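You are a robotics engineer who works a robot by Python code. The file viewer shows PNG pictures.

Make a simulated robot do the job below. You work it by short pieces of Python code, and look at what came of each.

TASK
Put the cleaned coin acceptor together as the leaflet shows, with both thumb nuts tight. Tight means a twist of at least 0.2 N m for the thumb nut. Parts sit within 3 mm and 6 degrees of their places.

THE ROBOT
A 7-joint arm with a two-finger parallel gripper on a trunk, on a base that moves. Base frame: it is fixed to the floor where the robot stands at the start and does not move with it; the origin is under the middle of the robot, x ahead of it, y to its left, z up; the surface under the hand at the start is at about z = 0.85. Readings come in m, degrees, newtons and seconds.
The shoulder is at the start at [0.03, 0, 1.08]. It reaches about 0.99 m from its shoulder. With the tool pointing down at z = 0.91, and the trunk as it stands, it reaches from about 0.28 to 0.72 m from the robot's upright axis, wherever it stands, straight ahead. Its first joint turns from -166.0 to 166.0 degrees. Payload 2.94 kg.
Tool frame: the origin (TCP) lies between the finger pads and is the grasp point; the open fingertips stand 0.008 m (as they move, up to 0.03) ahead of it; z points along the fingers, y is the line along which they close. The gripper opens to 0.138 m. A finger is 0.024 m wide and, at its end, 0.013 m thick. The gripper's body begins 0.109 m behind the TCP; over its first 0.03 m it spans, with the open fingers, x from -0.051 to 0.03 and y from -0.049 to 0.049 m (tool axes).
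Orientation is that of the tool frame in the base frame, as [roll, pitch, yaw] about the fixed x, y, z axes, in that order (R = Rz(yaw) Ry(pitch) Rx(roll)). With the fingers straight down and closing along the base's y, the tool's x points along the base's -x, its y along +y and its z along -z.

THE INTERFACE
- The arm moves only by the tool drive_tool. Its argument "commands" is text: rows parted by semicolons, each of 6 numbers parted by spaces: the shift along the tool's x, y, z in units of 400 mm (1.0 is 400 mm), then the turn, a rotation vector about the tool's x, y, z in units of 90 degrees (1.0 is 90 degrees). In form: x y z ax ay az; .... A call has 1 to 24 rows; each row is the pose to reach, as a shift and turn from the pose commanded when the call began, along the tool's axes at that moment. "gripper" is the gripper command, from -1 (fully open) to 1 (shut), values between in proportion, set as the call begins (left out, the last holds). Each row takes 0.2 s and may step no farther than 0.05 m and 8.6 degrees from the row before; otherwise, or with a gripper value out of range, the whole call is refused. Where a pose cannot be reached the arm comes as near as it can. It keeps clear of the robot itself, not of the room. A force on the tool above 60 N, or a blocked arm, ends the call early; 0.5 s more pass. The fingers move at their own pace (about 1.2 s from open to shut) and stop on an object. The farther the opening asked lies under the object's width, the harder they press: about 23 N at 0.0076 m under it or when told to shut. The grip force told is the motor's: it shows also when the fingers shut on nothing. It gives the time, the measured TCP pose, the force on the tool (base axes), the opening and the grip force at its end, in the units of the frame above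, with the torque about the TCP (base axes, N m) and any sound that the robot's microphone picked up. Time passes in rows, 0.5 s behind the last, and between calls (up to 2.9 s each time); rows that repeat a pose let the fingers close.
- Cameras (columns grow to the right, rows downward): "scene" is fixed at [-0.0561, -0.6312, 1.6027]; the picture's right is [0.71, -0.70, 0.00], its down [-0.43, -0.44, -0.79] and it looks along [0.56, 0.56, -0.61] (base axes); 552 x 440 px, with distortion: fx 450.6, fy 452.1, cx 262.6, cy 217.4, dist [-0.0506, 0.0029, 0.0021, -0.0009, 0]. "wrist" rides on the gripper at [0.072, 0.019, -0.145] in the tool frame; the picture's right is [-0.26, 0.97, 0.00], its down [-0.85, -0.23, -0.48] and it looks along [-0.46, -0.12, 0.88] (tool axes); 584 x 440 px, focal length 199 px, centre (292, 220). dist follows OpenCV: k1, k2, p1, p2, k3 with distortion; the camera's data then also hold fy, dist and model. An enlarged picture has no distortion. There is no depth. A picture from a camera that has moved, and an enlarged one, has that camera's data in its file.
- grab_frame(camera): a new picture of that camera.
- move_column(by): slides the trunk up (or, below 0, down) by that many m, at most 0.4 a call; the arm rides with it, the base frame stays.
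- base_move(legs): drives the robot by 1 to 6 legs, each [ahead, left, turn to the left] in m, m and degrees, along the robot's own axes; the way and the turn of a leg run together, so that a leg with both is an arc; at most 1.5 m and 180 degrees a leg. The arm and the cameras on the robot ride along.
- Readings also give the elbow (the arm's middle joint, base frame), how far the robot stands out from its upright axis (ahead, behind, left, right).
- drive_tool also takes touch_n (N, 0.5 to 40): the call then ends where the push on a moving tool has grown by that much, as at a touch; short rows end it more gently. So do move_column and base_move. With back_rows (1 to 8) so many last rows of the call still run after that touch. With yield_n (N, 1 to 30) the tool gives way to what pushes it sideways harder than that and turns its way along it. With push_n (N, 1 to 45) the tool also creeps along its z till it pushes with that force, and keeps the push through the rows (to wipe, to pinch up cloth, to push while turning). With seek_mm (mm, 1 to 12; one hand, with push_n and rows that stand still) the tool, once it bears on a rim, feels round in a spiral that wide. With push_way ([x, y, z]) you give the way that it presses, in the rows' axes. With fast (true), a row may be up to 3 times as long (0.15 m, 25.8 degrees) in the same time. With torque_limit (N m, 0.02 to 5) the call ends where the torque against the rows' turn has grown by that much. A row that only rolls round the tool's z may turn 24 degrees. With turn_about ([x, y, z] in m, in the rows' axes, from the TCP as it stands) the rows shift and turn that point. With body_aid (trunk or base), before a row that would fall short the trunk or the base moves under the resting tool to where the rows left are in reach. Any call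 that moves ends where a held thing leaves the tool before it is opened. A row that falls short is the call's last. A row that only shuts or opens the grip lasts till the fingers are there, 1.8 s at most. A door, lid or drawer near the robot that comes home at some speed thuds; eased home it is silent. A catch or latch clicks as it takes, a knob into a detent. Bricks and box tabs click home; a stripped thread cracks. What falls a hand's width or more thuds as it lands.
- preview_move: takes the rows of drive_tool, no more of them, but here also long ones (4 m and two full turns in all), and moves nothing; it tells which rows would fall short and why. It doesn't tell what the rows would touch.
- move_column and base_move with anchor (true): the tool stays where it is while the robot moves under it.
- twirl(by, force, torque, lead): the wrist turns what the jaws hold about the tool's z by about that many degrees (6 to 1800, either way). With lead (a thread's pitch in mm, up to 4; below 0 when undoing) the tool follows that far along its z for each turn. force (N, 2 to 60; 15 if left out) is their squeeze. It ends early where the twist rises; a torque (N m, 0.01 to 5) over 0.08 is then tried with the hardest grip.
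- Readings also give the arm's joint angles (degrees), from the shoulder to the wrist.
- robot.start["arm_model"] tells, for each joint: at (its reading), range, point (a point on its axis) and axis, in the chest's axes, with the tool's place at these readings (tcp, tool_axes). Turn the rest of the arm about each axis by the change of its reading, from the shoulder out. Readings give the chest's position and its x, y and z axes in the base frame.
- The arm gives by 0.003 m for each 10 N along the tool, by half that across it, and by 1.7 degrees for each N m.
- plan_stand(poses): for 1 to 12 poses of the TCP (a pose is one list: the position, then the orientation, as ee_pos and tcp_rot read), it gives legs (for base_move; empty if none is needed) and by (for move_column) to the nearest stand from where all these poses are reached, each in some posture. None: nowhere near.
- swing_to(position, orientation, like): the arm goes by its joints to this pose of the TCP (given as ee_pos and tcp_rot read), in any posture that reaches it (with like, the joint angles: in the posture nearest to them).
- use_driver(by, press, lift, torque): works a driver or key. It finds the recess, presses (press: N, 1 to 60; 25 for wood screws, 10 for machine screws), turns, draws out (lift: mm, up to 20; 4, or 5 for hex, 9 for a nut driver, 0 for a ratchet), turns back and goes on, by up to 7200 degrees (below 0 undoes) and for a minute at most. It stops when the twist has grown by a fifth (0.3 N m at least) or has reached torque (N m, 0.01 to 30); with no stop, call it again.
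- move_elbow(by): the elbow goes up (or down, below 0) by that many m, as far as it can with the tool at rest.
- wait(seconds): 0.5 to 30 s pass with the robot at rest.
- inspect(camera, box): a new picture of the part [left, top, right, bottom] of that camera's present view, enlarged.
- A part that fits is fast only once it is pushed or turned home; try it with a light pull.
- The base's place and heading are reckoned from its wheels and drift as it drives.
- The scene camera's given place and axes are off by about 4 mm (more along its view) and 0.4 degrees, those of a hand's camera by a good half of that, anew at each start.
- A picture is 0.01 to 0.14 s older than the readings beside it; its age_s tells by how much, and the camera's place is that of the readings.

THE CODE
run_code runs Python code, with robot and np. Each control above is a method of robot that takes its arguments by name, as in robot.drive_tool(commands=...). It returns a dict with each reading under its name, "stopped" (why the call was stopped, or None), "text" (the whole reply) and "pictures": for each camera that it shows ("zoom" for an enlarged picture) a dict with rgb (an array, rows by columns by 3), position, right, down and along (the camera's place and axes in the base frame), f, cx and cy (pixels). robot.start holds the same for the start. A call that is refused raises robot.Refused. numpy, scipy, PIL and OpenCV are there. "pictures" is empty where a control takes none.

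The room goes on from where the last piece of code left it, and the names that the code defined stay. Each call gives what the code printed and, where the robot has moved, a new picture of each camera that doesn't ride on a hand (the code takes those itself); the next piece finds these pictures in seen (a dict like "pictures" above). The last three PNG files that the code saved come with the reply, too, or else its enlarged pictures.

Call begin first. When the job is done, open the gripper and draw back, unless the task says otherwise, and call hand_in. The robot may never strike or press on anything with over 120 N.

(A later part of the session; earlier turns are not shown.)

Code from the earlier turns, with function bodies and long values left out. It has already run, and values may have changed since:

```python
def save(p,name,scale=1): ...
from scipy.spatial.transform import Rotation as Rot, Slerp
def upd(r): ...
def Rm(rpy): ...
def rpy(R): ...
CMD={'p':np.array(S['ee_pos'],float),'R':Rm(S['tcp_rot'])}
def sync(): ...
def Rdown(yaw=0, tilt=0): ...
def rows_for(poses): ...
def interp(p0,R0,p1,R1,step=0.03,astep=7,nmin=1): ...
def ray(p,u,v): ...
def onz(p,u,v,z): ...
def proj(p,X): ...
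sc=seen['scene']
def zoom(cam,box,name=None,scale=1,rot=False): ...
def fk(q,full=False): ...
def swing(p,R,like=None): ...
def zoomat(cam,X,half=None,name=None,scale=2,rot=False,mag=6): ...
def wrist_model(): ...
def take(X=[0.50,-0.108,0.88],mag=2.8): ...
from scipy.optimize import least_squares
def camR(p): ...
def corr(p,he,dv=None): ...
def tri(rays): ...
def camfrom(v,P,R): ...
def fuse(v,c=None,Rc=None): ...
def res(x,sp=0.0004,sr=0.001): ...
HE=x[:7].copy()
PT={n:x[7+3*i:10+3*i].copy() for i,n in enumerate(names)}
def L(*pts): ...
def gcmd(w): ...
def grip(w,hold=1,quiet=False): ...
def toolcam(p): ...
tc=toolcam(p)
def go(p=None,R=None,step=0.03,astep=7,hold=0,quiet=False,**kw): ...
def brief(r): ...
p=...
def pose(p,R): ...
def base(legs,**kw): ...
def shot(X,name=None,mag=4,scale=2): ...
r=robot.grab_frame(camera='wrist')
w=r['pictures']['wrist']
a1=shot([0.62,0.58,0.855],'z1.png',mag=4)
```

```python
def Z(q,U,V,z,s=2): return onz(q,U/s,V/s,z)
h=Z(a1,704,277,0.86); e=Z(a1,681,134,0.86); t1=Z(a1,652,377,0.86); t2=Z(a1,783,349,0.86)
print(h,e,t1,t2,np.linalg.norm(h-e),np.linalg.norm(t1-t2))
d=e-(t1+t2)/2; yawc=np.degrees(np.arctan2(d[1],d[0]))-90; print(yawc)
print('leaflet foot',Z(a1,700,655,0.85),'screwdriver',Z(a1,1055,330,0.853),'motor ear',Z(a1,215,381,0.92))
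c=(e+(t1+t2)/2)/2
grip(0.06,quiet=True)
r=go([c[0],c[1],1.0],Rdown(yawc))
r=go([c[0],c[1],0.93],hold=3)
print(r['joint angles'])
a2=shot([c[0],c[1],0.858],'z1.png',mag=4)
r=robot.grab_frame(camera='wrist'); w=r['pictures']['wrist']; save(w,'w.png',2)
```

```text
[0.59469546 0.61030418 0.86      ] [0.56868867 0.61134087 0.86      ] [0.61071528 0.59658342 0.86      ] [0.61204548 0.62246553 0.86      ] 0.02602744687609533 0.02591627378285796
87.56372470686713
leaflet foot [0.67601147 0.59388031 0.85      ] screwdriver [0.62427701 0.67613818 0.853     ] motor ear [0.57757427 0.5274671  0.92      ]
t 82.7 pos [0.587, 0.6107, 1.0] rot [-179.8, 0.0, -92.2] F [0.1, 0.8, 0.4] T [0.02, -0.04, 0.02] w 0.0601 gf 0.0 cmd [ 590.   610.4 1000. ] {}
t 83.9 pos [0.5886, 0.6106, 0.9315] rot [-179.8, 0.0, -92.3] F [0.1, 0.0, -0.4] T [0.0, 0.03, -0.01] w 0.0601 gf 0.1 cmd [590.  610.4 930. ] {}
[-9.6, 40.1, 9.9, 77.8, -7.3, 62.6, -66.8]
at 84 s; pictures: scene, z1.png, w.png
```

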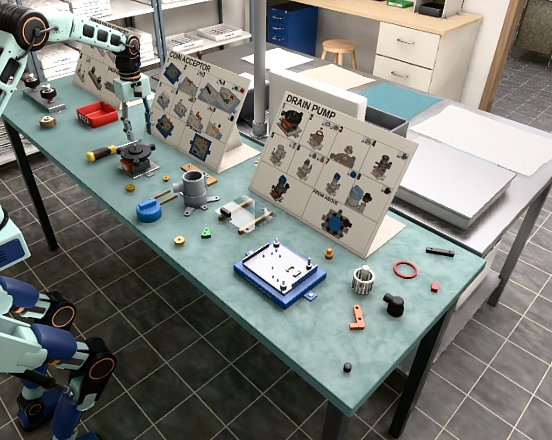

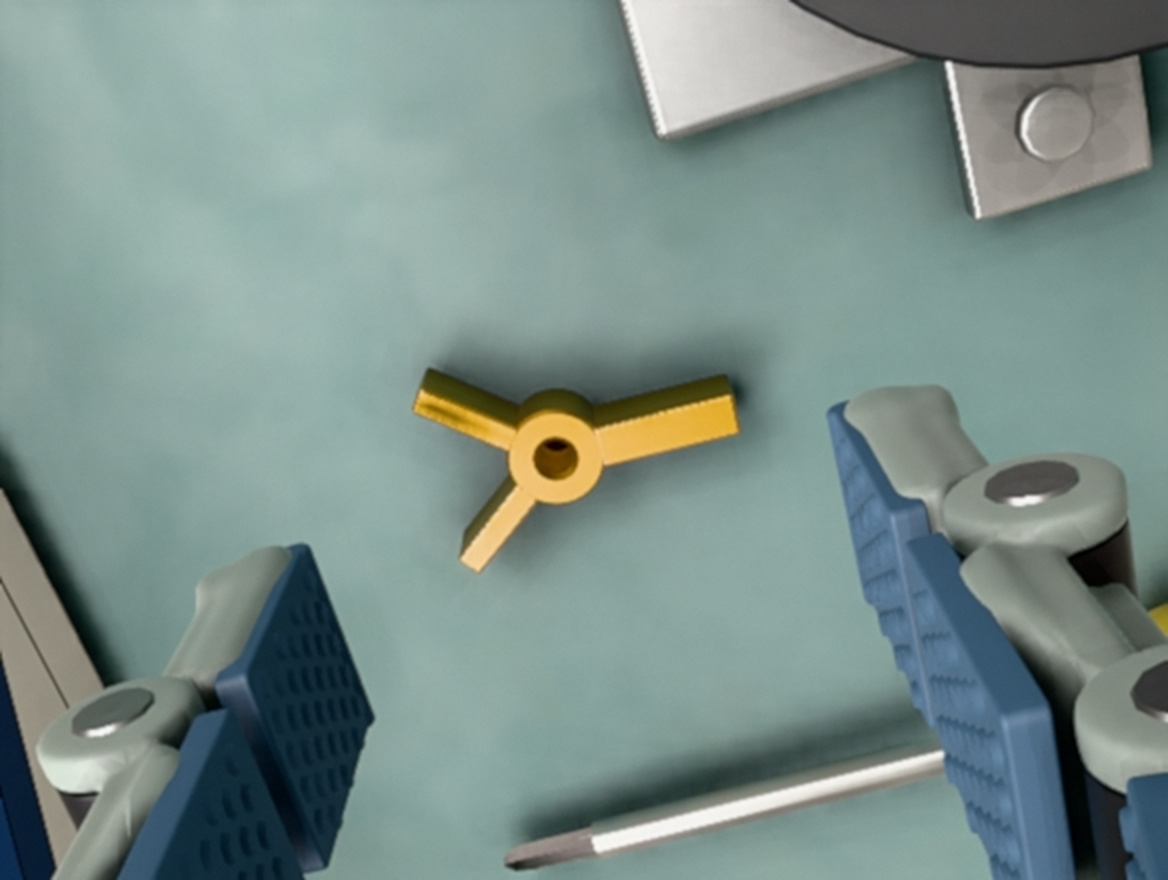

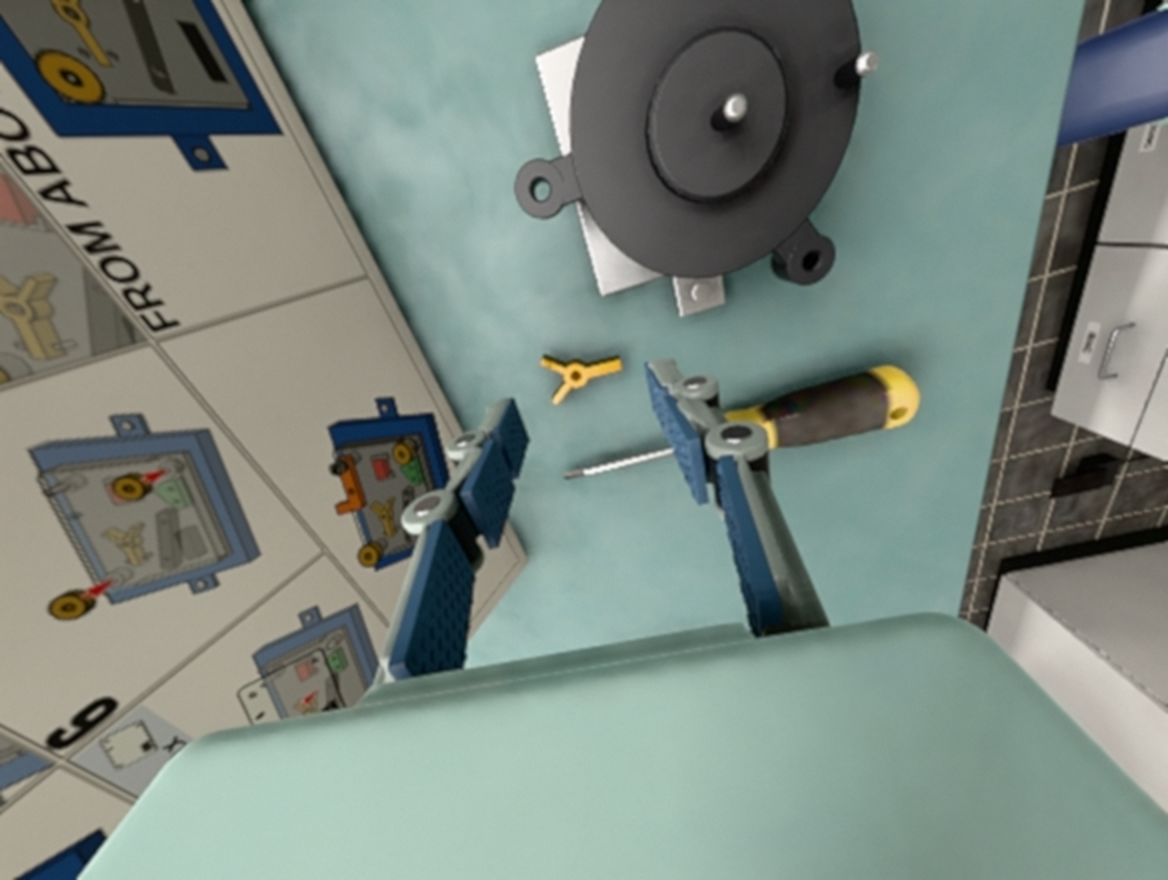

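```python
def TR(*obs_): 
    X,e=tri([ray(q,U/2,V/2) for q,U,V in obs_]); return (X*1000).round(1),(np.array(e)*1000).round(2)
def height(q,top,bot,zb=0.85):
    B=Z(q,*bot,zb); o,d=ray(q,top[0]/2,top[1]/2)
    t=((B[:2]-o[:2])@d[:2])/(d[:2]@d[:2]); X=o+t*d
    return round((X[2]-zb)*1000,1),((X-B)[:2]*1000).round(1)
print(TR((a1,704,277),(a2,555,458)),TR((a1,681,134),(a2,736,412)),TR((a1,652,377),(a2,417,403)),TR((a1,783,349),(a2,470,566)))
print(height(a2,(734,393),(727,376)),height(a2,(421,392),(429,369)))
pts={k:Z(a2,*uv,0.859) for k,uv in dict(h=(555,458),e1=(734,393),e2=(738,431),t1=(413,411),t1o=(421,392),t2=(460,559),t2o=(479,573),hl=(533,460),hr=(578,456)).items()}
def intool(q,X): return q['Rt'].T@(X-q['P'])
for k,X in pts.items(): print(k,(X*1000).round(1),(intool(a2,X)*1000).round(1))
```

```text
(array([594.3, 610.2, 862.4]), array([0.12, 0.12])) (array([568.5, 611.2, 862.7]), array([0.15, 0.15])) (array([609.6, 596.5, 864.6]), array([0.06, 0.06])) (array([611.3, 622.2, 862.3]), array([0.14, 0.14]))
(np.float64(8.5), array([-0.3, -0. ])) (np.float64(11.3), array([ 0.1, -0.1]))
h [594.8 611.3 859. ] [-0.8 -5.4 72.2]
e1 [568.2 609.8 859. ] [ 1.9 21.2 72.2]
e2 [569.  615.2 859. ] [-3.6 20.5 72.2]
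t1 [611.6 598.9 859. ] [ 11.  -22.7  72.2]
t1o [609.6 596.7 859. ] [ 13.3 -20.8  72.2]
t2 [612.8 621.9 859. ] [-12.1 -23.   72.2]
t2o [610.9 624.8 859. ] [-14.9 -20.9  72.2]
hl [597.9 610.7 859. ] [-0.3 -8.5 72.2]
hr [591.6 612.  859. ] [-1.3 -2.2 72.2]
at 84 s; pictures: none, as the robot has not moved
```

```python
def tmove(dx=0,dy=0,dz=0,dyaw=0,**kw):
    # shift along tool axes (m); dyaw about base z (deg)
    return go(CMD['p']+CMD['R']@np.array([dx,dy,dz]),Rot.from_euler('z',dyaw,degrees=True).as_matrix()@CMD['R'],**kw)
tmove(-0.0003,-0.001,quiet=True)
grip(0.054,quiet=True)
go([CMD['p'][0],CMD['p'][1],0.895],hold=1)
go([CMD['p'][0],CMD['p'][1],0.881],step=0.003,hold=3,touch_n=4)
a3=shot([c[0],c[1],0.858],'z1.png',mag=4)
```

```text
t 85.9 pos [0.5902, 0.6092, 0.8966] rot [-179.8, 0.0, -92.3] F [-1.1, -0.6, 0.9] T [-0.01, -0.01, 0.0] w 0.054 gf 0.0 cmd [591.  610.7 895. ] {}
t 87.6 pos [0.5909, 0.6103, 0.8811] rot [-179.8, 0.0, -92.3] F [-0.4, 0.5, 0.0] T [0.0, -0.02, -0.02] w 0.054 gf 0.1 cmd [591.  610.7 881. ] {}
at 88 s; pictures: scene, z1.png
```

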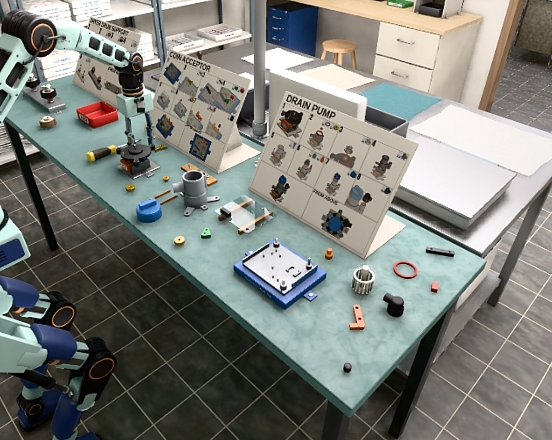

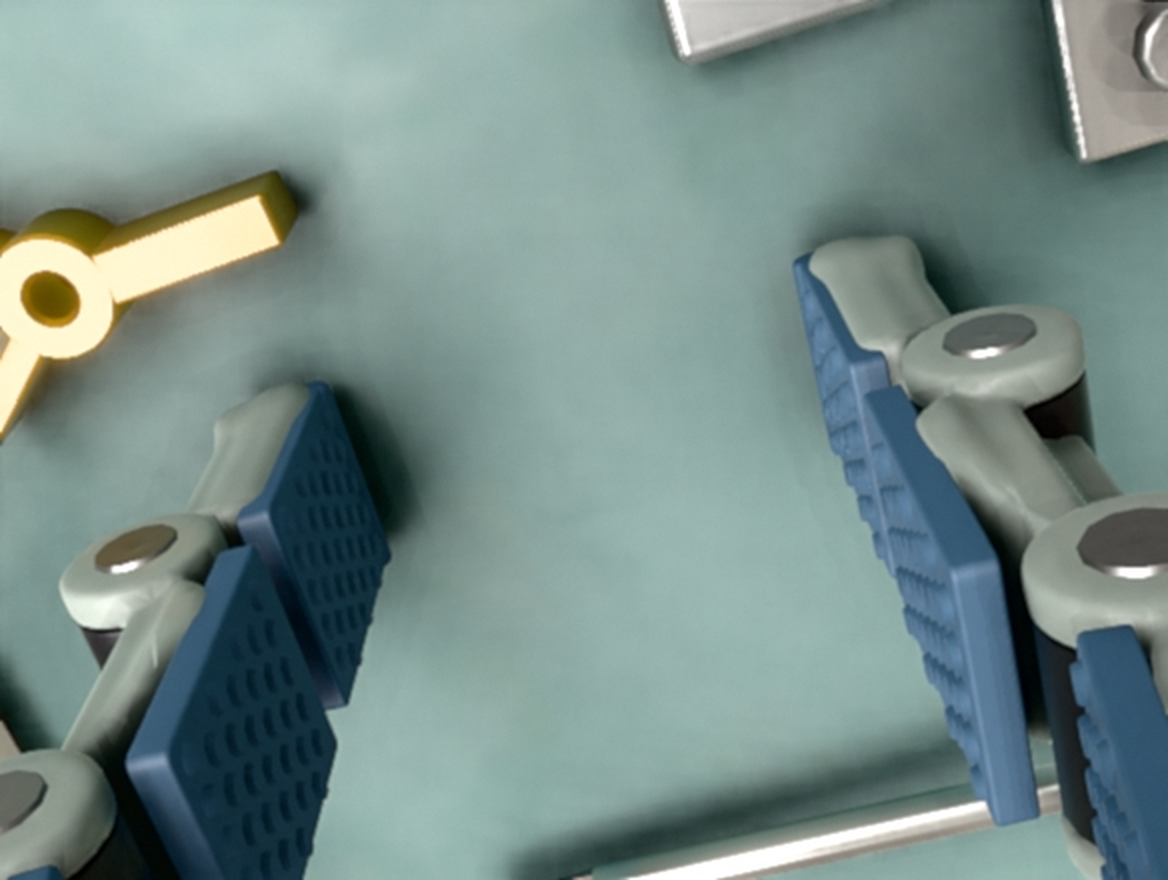

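```python
print('motor corner',Z(a2,663,139,0.856),Z(a3,688,63,0.856))
print('hole now',Z(a3,50,298,0.86),'end',Z(a3,272,221,0.86))
go([CMD['p'][0],CMD['p'][1],0.94],step=0.01,hold=2)
a4=shot(Z(a3,50,298,0.86),'z1.png',mag=4)
r=robot.grab_frame(camera='wrist'); w=r['pictures']['wrist']; save(w,'w.png',2)
```

```text
motor corner [0.56832474 0.57502996 0.856     ] [0.56860885 0.57499281 0.856     ]
hole now [0.64086949 0.57739174 0.86      ] end [0.61478181 0.5766919  0.86      ]
t 89.3 pos [0.5895, 0.6121, 0.9399] rot [-179.8, 0.0, -92.3] F [0.1, 0.6, 0.3] T [0.01, -0.01, 0.0] w 0.054 gf 0.0 cmd [591.  610.7 940. ] {}
at 89 s; pictures: scene, z1.png, w.png
```

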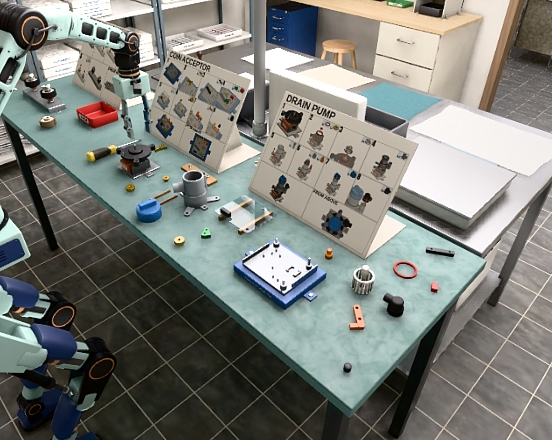

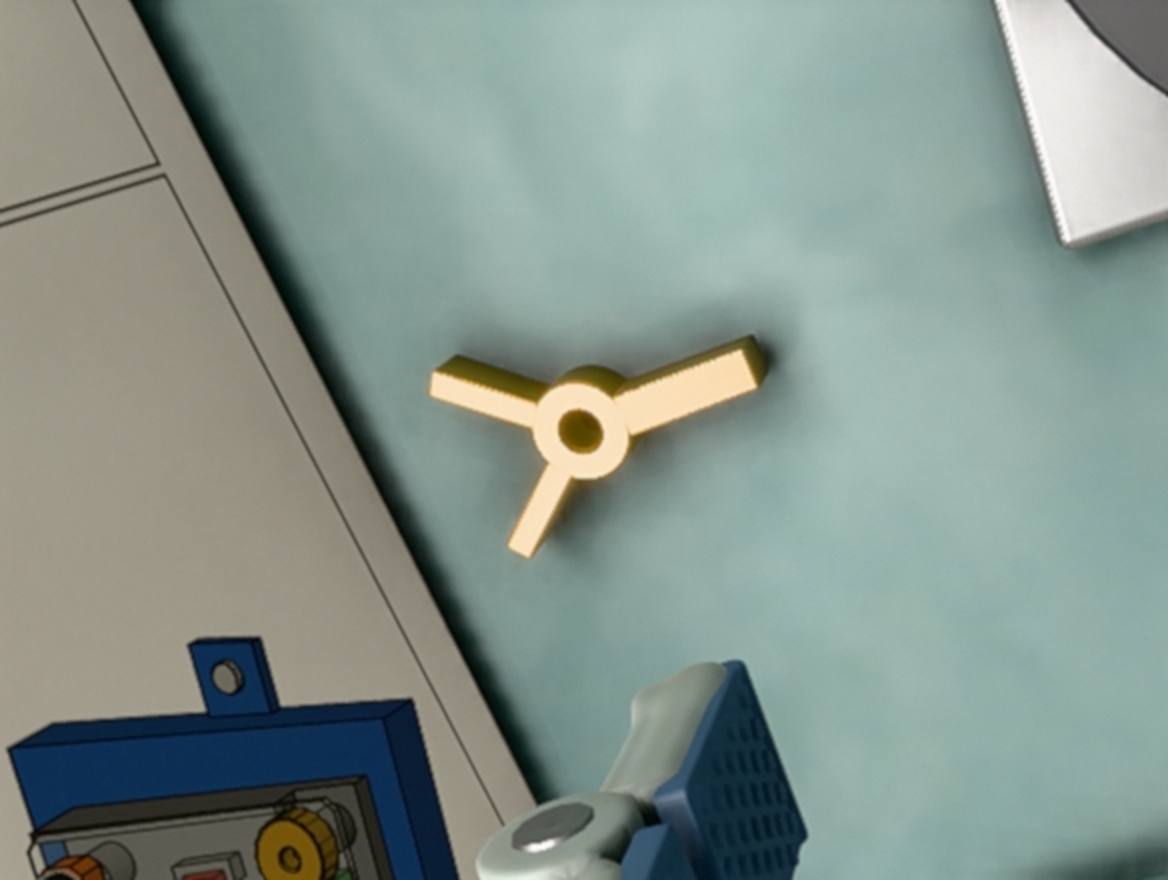

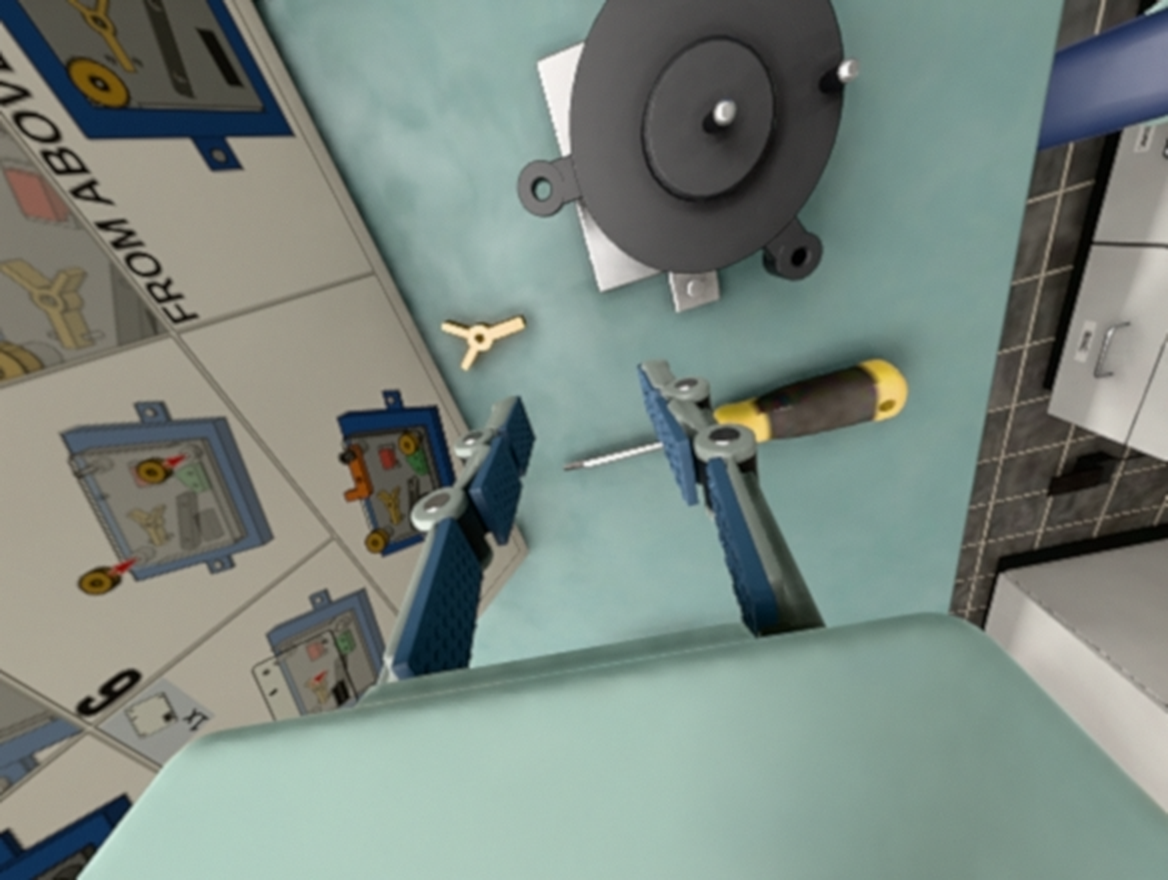

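```python
print('foot',Z(a4,135,0,0.852),Z(a4,540,800,0.852))
print(TR((a3,50,298),(a4,580,431)),TR((a3,261,196),(a4,741,349)))
pts={k:Z(a4,*uv,0.8605) for k,uv in dict(h=(580,431),e1=(741,349),e2=(758,386),t1=(430,394),t1o=(433,372),t2=(507,546),t2o=(529,558)).items()}
for k,X in pts.items(): print(k,(X*1000).round(1))
e=(pts['e1']+pts['e2'])/2; t=(pts['t1']+pts['t2'])/2; d=e-t
yawc=np.degrees(np.arctan2(d[1],d[0]))%360-90; c=(e+t)/2; print(yawc,c,np.linalg.norm(d))
# leaflet lean from the scene camera: top left corner above foot corner
o,dd=ray(sc,218/2/5.424+150-0.9,8/2/5.424+48); tt=(0.743-o[1])/dd[1]; print('leaflet top',o+tt*dd)
```

```text
foot [0.67512815 0.51083397 0.852     ] [0.67490805 0.63179474 0.852     ]
(array([641.3, 577.6, 859. ]), array([0.07, 0.07])) (array([615.7, 574.2, 857.6]), array([0.27, 0.27]))
h [640.9 577.3 860.5]
e1 [615.3 573.6 860.5]
e2 [614.9 578.9 860.5]
t1 [658.5 566.4 860.5]
t1o [656.8 563.8 860.5]
t2 [657.9 589.3 860.5]
t2o [655.6 591.9 860.5]
92.18339874873297 [0.63665449 0.57704354 0.8605    ] 0.043179223055075815
leaflet top [0.8355378  0.743      1.11214791]
at 89 s; pictures: none, as the robot has not moved
```

```python
grip(0.049,quiet=True)
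go([0.6354,0.5770,0.94],Rdown(yawc),step=0.015,hold=1)
r=go([0.6354,0.5770,0.897],step=0.005,hold=3,touch_n=3)
a5=shot([0.6366,0.577,0.86],'z1.png',mag=4)
```

```text
t 91.4 pos [0.634, 0.5781, 0.9412] rot [179.9, 0.0, -87.9] F [0.2, 1.0, -0.5] T [-0.02, 0.01, 0.01] w 0.0487 gf 0.1 cmd [635.4 577.  940. ] {}
t 93.9 pos [0.6343, 0.5773, 0.8988] rot [179.9, 0.0, -87.9] F [0.5, 1.0, -0.6] T [0.0, 0.04, -0.01] w 0.0487 gf 0.0 cmd [635.4 577.  897. ] {}
at 94 s; pictures: scene, z1.png
```

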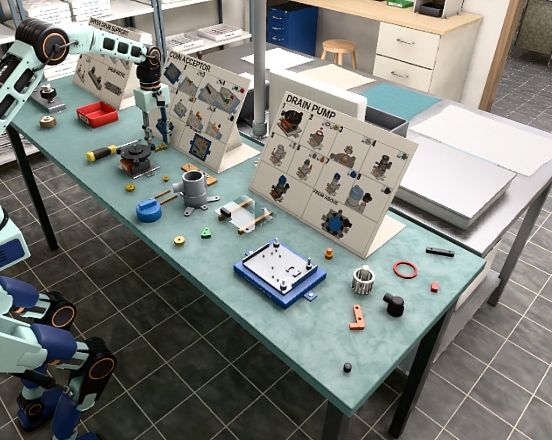

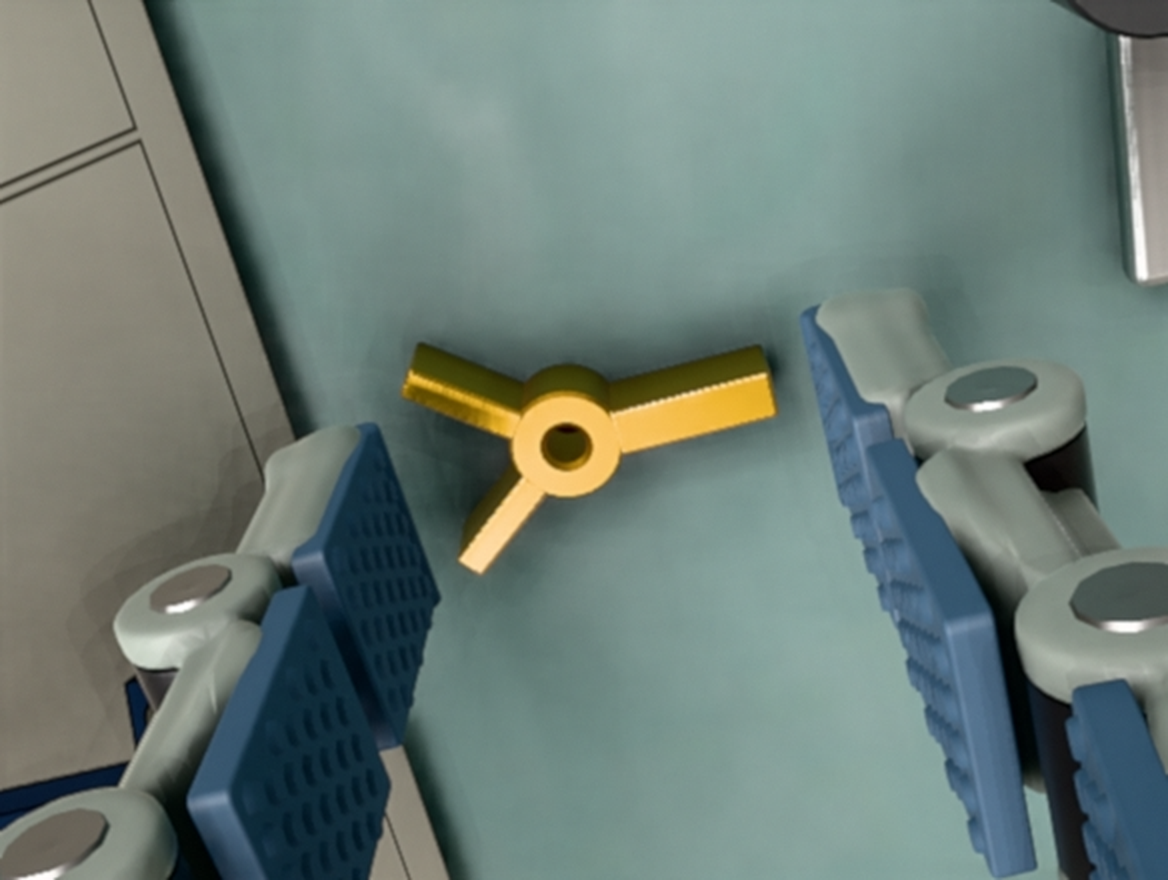

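```python
def TL(q,U,V,zt):
    return (onz(toolcam(q),U/2,V/2,zt)*1000).round(1)
zt=a5['P'][2]-0.86
for k,uv in dict(h=(566,446),e1=(770,373),e2=(776,414),t1=(403,396),t2=(459,560)).items(): print(k,TL(a5,*uv,zt))
for k,uv in dict(pLn=(376,423),pLf=(440,598),pRn=(801,314)).items(): print(k,TL(a5,*uv,0.029))
r=go([0.6354,0.5770,0.8815],step=0.002,hold=3,touch_n=2.5)
a6=shot([0.6366,0.577,0.86],'z1.png',mag=4)
```

```text
h [-0.7 -6.4 37.7]
e1 [ 2.  19.9 37.7]
e2 [-3.3 19.4 37.7]
t1 [ 10.7 -23.6  37.7]
t2 [-12.2 -23.8  37.7]
pLn [ 11.2 -25.7  29. ]
pLf [-12.6 -25.6  29. ]
pRn [11.2 24.6 29. ]
t 96.3 pos [0.6335, 0.5774, 0.8819] rot [179.9, 0.0, -87.9] F [0.2, 0.1, -0.2] T [0.0, -0.01, -0.01] w 0.0487 gf 0.0 cmd [635.4 577.  881.5] {}
at 96 s; pictures: scene, z1.png
```

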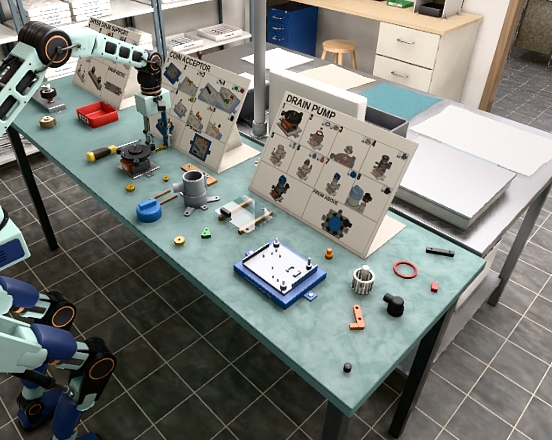

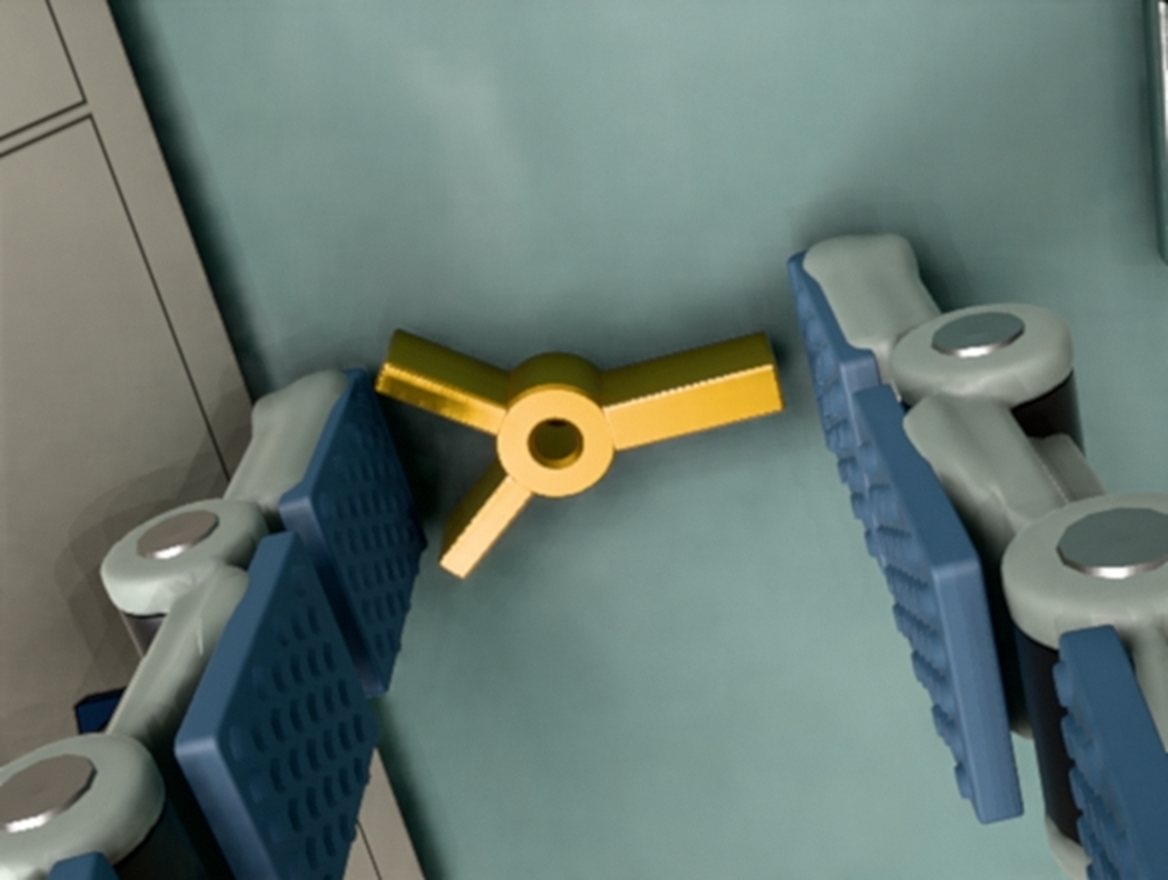

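```python
r=grip(0.036,hold=2)
a7=shot([0.6366,0.577,0.86],'z1.png',mag=4)
r=go([0.63,0.577,0.93],step=0.01,hold=2)
def tshot(name=None,mag=4,off=(0,0,0.025)):
    return shot(CMD['p']+CMD['R']@np.array(off),name,mag)
a8=tshot('z2.png')
```

```text
t 97.5 pos [0.6334, 0.5774, 0.882] rot [179.9, 0.0, -87.9] F [0.0, -0.4, 0.2] T [0.01, -0.02, 0.01] w 0.0437 gf 22.5 cmd [635.4 577.  881.5] {}
t 99.0 pos [0.629, 0.5775, 0.9301] rot [179.9, 0.0, -87.9] F [-0.5, 0.0, -1.3] T [0.0, 0.01, -0.04] w 0.0437 gf 22.2 cmd [630. 577. 930.] {}
at 99 s; pictures: scene, z1.png, z2.png
```

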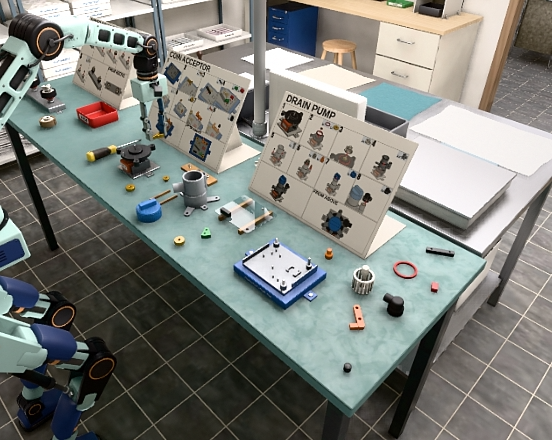

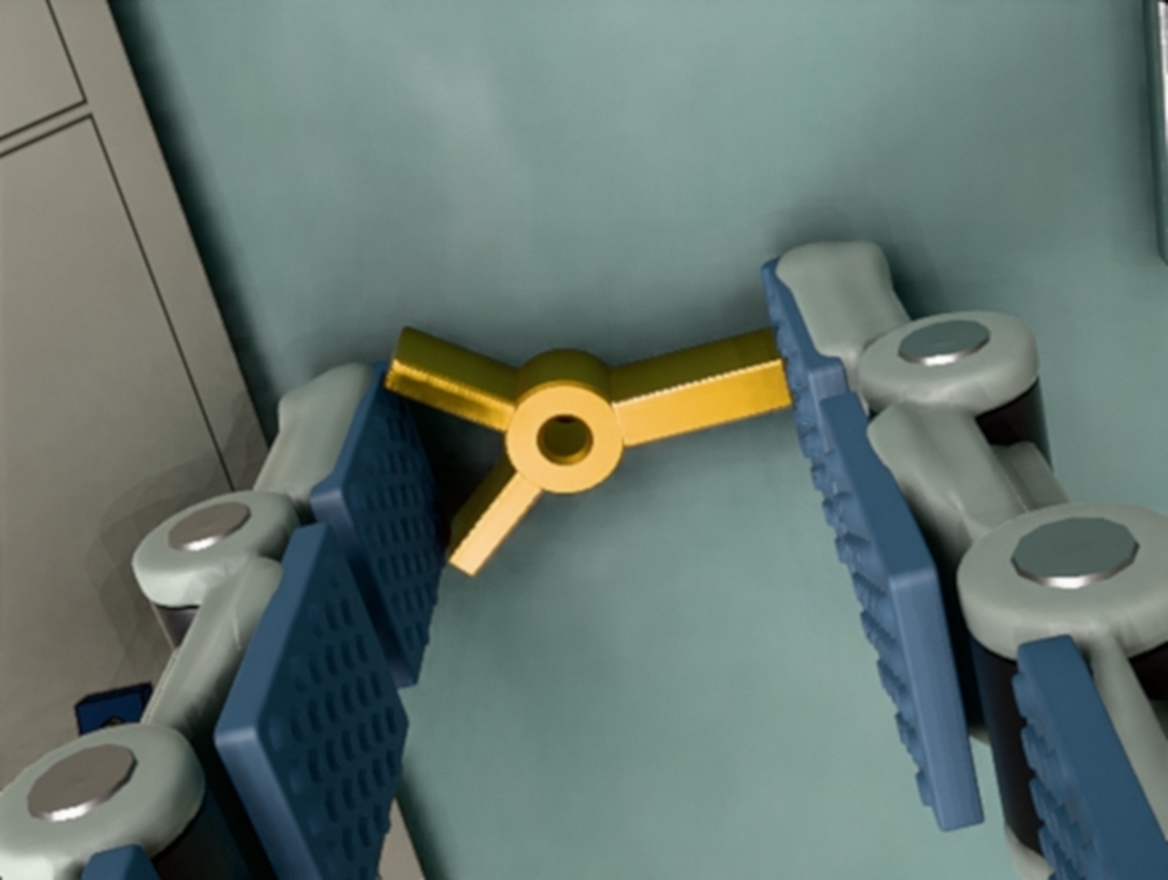

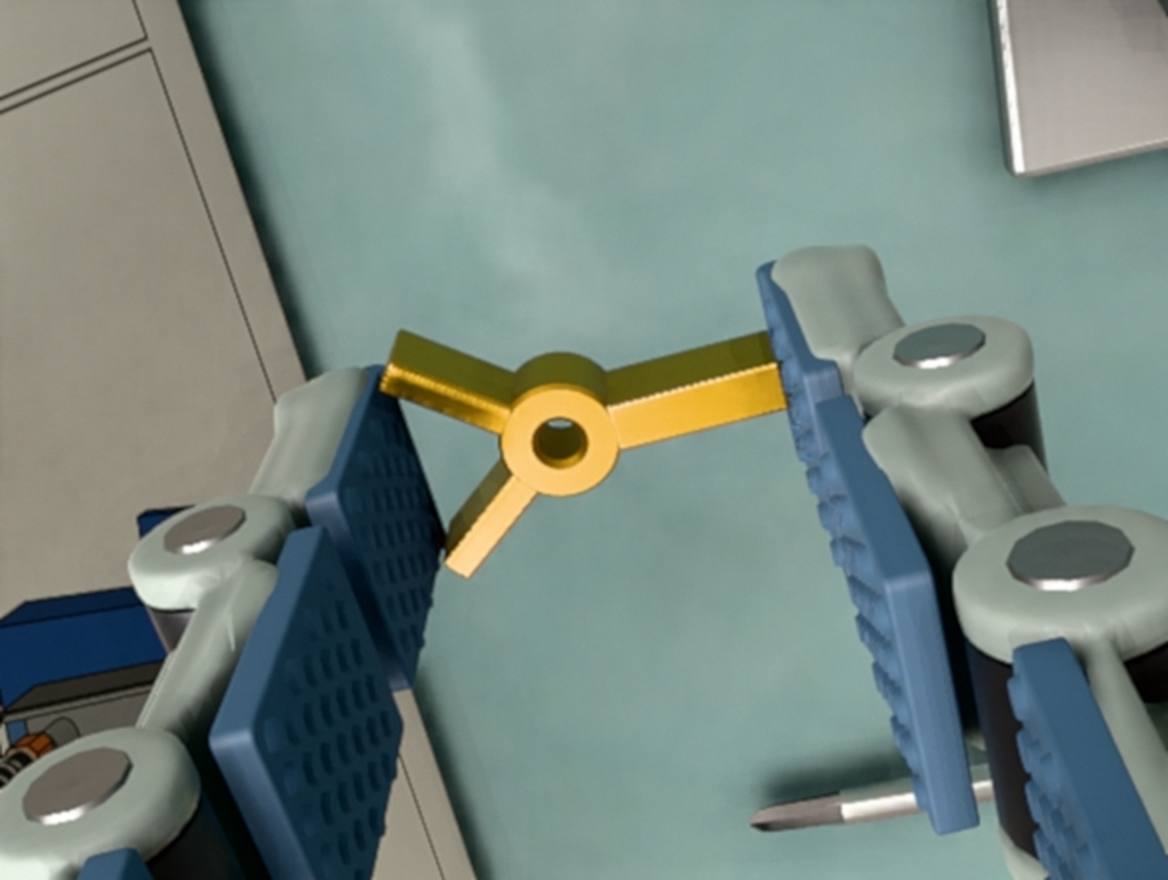

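```python
go([0.60,0.58,1.05],step=0.02,quiet=True)
go([0.45,0.45,1.08],Rdown(0),step=0.02,quiet=True)
r=base([[0,-0.45,-0.4]])
go([0.50,-0.096,1.0],Rdown(0),step=0.02,quiet=True)
r=go([0.519,-0.096,0.945],step=0.015,hold=3); print(r['joint angles'])
b1=shot([0.50,-0.11,0.887],'z1.png',mag=2.8)
```

```text
t 108.5 pos [0.4465, -0.0159, 1.0796] rot [179.8, 0.0, 179.2] F [0.0, 0.6, 0.0] T [0.01, -0.01, 0.01] w 0.0437 gf 22.3 cmd [ 446.5  -15.9 1079.6] {}
[-0.0032, -0.0096, -0.3] None
t 111.9 pos [0.5177, -0.0948, 0.9466] rot [-180.0, -0.1, 179.8] F [0.8, -0.1, -0.8] T [-0.01, -0.01, 0.0] w 0.0437 gf 22.5 cmd [519. -96. 945.] {}
[3.0, 26.6, -8.2, 97.9, 4.3, 55.7, -13.0]
at 112 s; pictures: scene, z1.png
```

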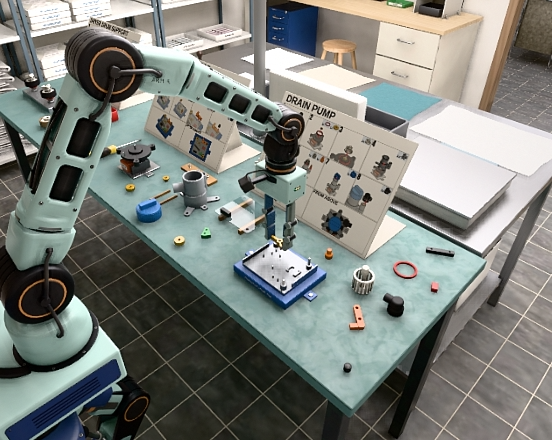

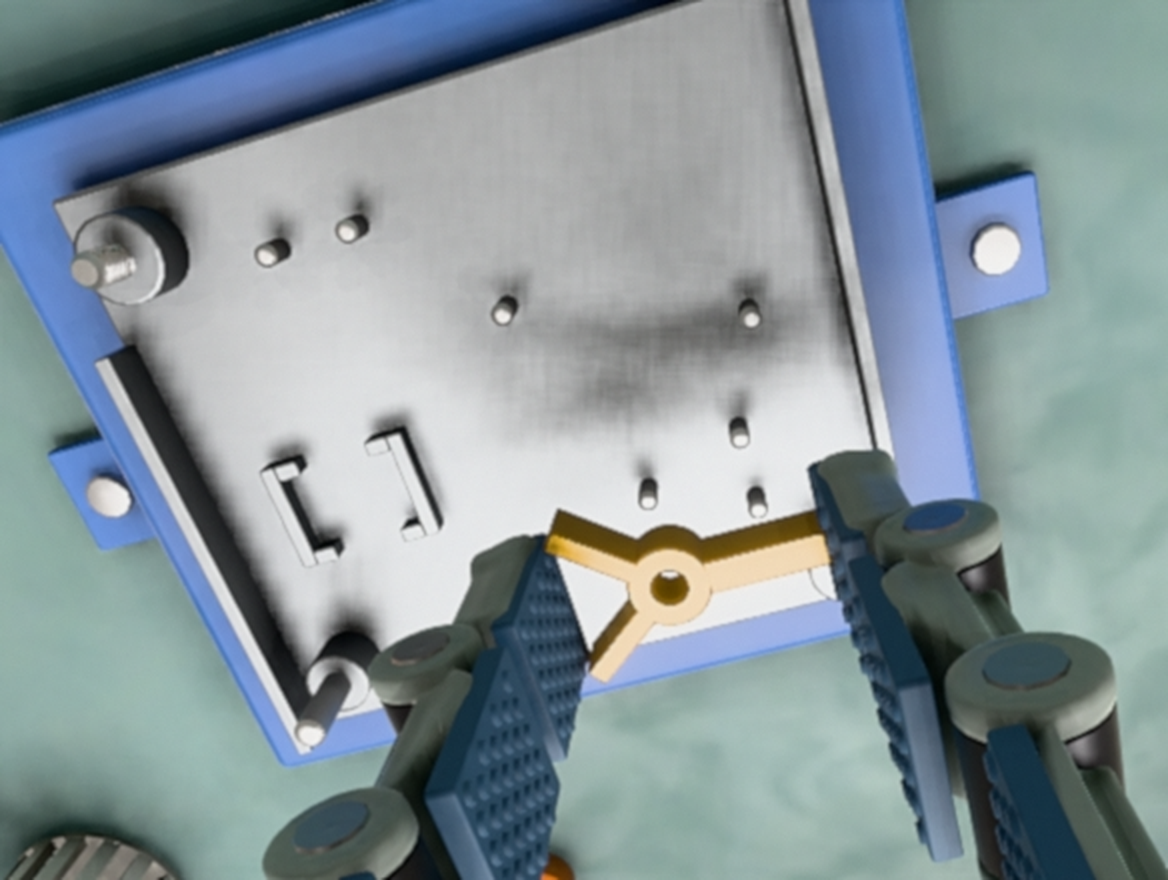

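```python
def pnp(q,ob,verbose=True):
    # returns tool pose (P,R) in the body's frame (the frame of PT)
    ks=list(ob); X=np.array([PT[k] for k in ks]); uv=np.array([ob[k] for k in ks],float)/2
    def mk(x):
        P=q['P']+x[:3]; R=Rot.from_rotvec(x[3:]).as_matrix()@q['Rt']; return P,R
    def f(x):
        c=corr(camfrom(q,*mk(x)),HE)
        return np.r_[((proj(c,X)-uv)/0.5).ravel(),x[2]/0.0007,x[3:5]/0.0015,x[:2]/0.05,x[5]/0.05]
    s=least_squares(f,np.zeros(6),x_scale=1e-3); P,R=mk(s.x)
    c=corr(camfrom(q,P,R),HE); c['P']=P;c['Rt']=R
    e=(proj(c,X)-uv)*2
    if verbose: print('pnp shift mm/mrad',(s.x*1000).round(2),'px rms',np.sqrt((e**2).mean()).round(2),'worst',ks[np.abs(e).max(1).argmax()],np.abs(e).max().round(1))
    return c
def yaw_of(R): return np.degrees(np.arctan2(-R[1,0],-R[0,0]))
cb=pnp(b1,dict(sB=(86,271),g2=(266,256),g1=(347,231),r2=(502,315),r1=(750,317),st2=(739,438),st1=(758,508),piv=(647,501),post=(309,733),bL=(996,250),bR=(107,497),cB=(54,203)))
print(cb['P'],yaw_of(cb['Rt']))
# cradle in tool axes
for zt in (0.021,0.022,0.023):
    print(zt,[TL(a8,*uv,zt) for uv in [(559,443),(779,363),(786,407),(380,389),(444,561)]],TL(b1,669,587,zt))
print('table from tool at pick', a7['P'][2]-0.85)
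print(height(toolcam(a8),(389,366),(399,331),0.032) if False else '')
tcam=toolcam(a8); B=onz(tcam,399/2,331/2,0.032); o,d=ray(tcam,389/2,366/2); t=((B[:2]-o[:2])@d[:2])/(d[:2]@d[:2]); print(B,o+t*d)
```

```text
pnp shift mm/mrad [ 2.78  3.23  0.5   0.65 -0.24 -0.57] px rms 0.46 worst bR 0.9
[ 0.52094926 -0.09136863  0.94599597] -0.16848830767971337
0.021 [array([-0.1, -4.7, 21. ]), array([ 2.9, 21.4, 21. ]), array([-2.4, 21.1, 21. ]), array([ 11.5, -22.1,  21. ]), array([-11.2, -21.8,  21. ])] [ 0.1 -4.6 21. ]
0.022 [array([-0.5, -4.8, 22. ]), array([ 2.5, 21.4, 22. ]), array([-2.9, 21.1, 22. ]), array([ 11.1, -22.4,  22. ]), array([-11.7, -22.1,  22. ])] [-0.3 -4.8 22. ]
0.023 [array([-0.9, -4.9, 23. ]), array([ 2.1, 21.4, 23. ]), array([-3.3, 21.1, 23. ]), array([ 10.7, -22.6,  23. ]), array([-12.2, -22.3,  23. ])] [-0.8 -4.9 23. ]
table from tool at pick 0.03186322845228062

[ 0.01381025 -0.02031622  0.032     ] [ 0.01379387 -0.02029153  0.02100429]
at 112 s; pictures: none, as the robot has not moved
```

```python
def correct(c,ptool,target,dz=None,dyaw=0,**kw):
    # move so that the tool point ptool comes over the target (body frame); c from pnp
    Rn=Rot.from_euler('z',dyaw,degrees=True).as_matrix()
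    cur=c['P']+Rn@c['Rt']@np.array(ptool); d=np.array(target)-cur
    if dz is not None: d[2]=dz
    print('shift',(d*1000).round(2))
    return go(CMD['p']+d,Rn@CMD['R'],**kw)
r=correct(cb,[0,-0.0047,0.032],PT['piv']+[0,0,0.002],step=0.006,hold=3)
b2=shot([0.50,-0.10,0.887],'z1.png',mag=3)
p=zoomat('scene',PT['piv'],name='z2.png',mag=8)
```

```text
shift [ -2.13  -4.25 -25.42]
t 113.6 pos [0.5156, -0.0995, 0.9197] rot [-180.0, -0.1, 179.8] F [-0.8, -0.3, -0.1] T [-0.02, 0.0, 0.0] w 0.0437 gf 22.0 cmd [ 516.9 -100.3  919.6] {}
at 114 s; pictures: scene, z1.png, z2.png
```

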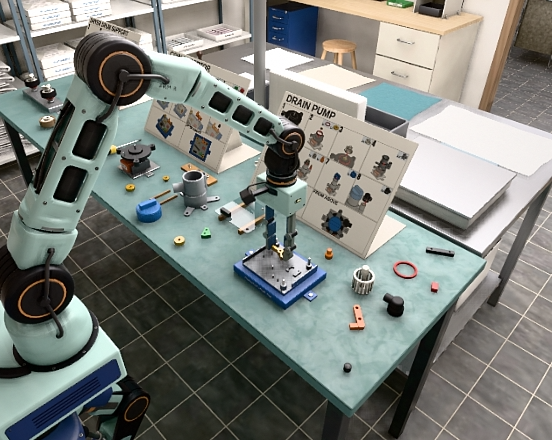

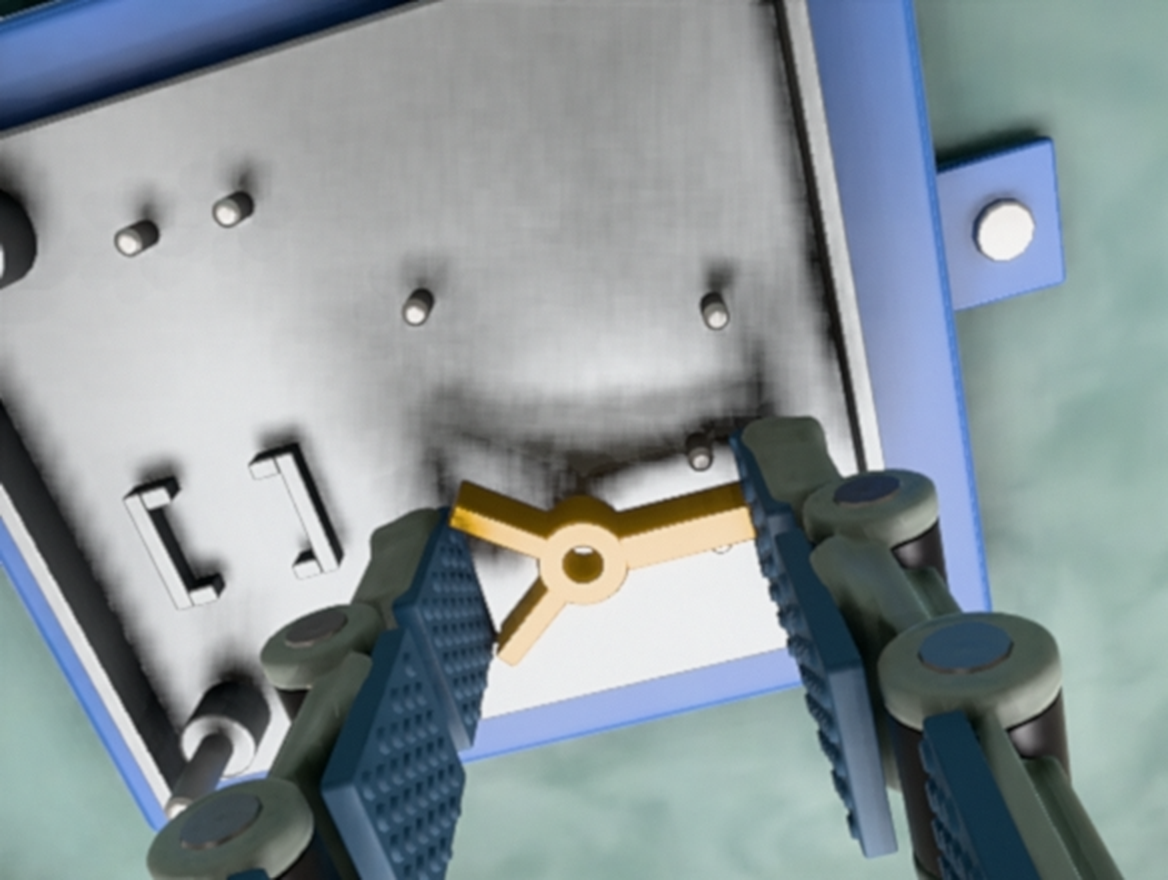

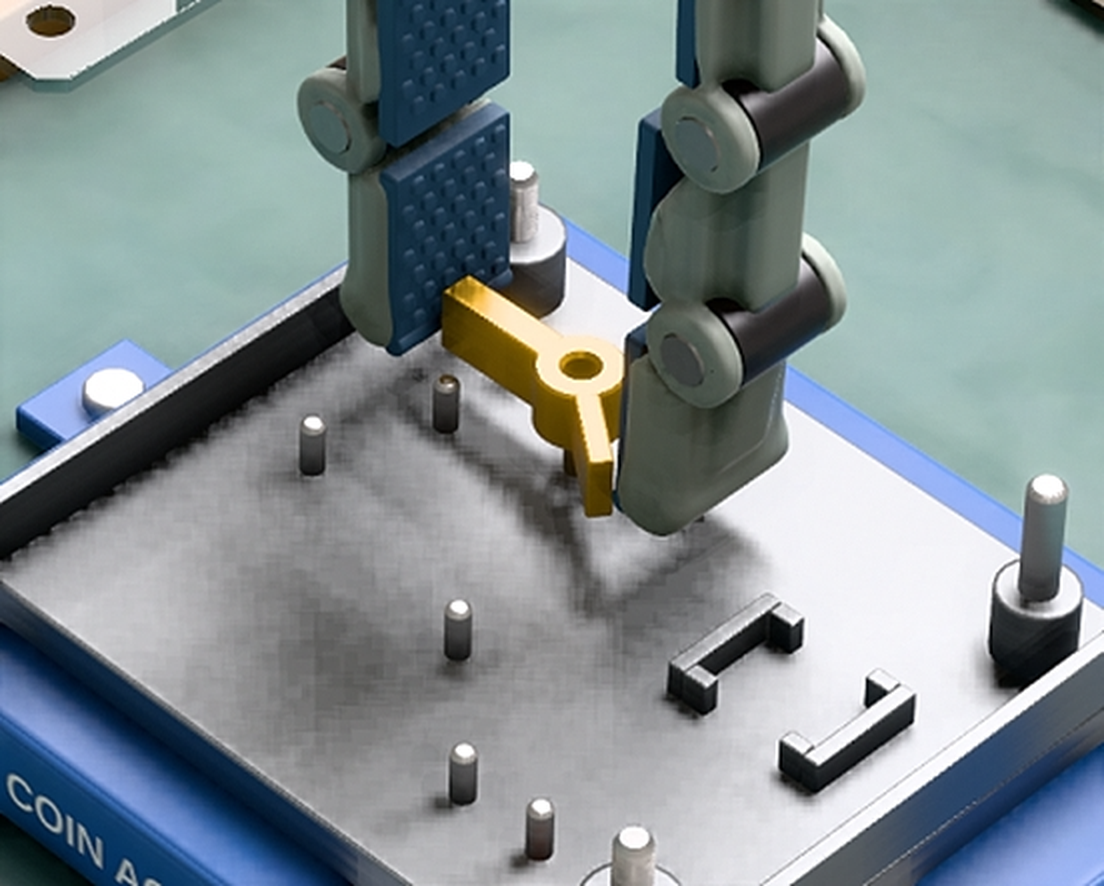

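```python
cb=pnp(b2,dict(g2=(127,242),g1=(226,213),r2=(415,313),r1=(716,318),st2=(700,461),bL=(1005,231),kRn=(124,497),kRf=(179,609),kLf=(336,570)))
print('hole bottom - piv',((cb['P']+cb['Rt']@[0,-0.0047,0.032]-PT['piv'])*1000).round(2),yaw_of(cb['Rt']))
sob=dict(sA=(523,170),post=(1048,486),sB=(634,837),r1=(313,424),st2=(447,382),r2=(458,608),g1=(463,751),g2=(540,807),bL=(114,389))
def f(x):
    c=corr(p,x); return np.r_[((proj(c,np.array([PT[k] for k in sob]))-np.array(list(sob.values()))/2)/0.5).ravel(),x[:3]/0.006,x[3:]/0.01]
s=least_squares(f,np.zeros(6),x_scale=1e-3); HS=s.x; print((HS*1000).round(2),np.sqrt((s.fun[:-6]**2).mean()))
def sshot(X,name=None,mag=8):
    return corr(zoomat('scene',X,name=name,mag=mag),HS)
ps=corr(p,HS)
print(TR((ps,582,365),(cb,582,565)),PT['piv']*1000)
```

```text
pnp shift mm/mrad [ 2.68  3.32 -0.78  1.76  0.96 -1.01] px rms 1.3 worst kLf 2.7
hole bottom - piv [-0.08 -0.85  0.09] -0.17748560244222172
[ 2.71  5.28 -1.11  2.5  -6.96 -7.3 ] 0.7949227451355247
(array([ 518.2, -101. ,  899.1]), array([0.03, 0.03])) [ 518.79806974 -100.30546902  886.57110992]
at 114 s; pictures: none, as the robot has not moved
```

```python
go(CMD['p']+[0.0004,0.00075,0],hold=1,quiet=True)
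z0=CMD['p'][2]
r=go(CMD['p']+[0,0,-0.013],step=0.0008,touch_n=3)
print('went down',z0-CMD['p'][2])
b3=shot([0.50,-0.10,0.887],'z1.png',mag=3)
ps=sshot(PT['piv'],'z2.png')
```

```text
STOPPED: stopped in row 15: the force on the tool changed by as much as was asked; the commanded pose now lies on the row's line, as far along as the tool got
t 117.8 pos [0.5156, -0.0985, 0.91] rot [-180.0, -0.1, 179.8] F [-0.1, 0.3, 0.1] T [0.0, 0.0, 0.03] w 0.0437 gf 22.3 cmd [517.3 -99.5 910. ] {}
went down 0.009577527780799122
at 118 s; pictures: scene, z1.png, z2.png
```

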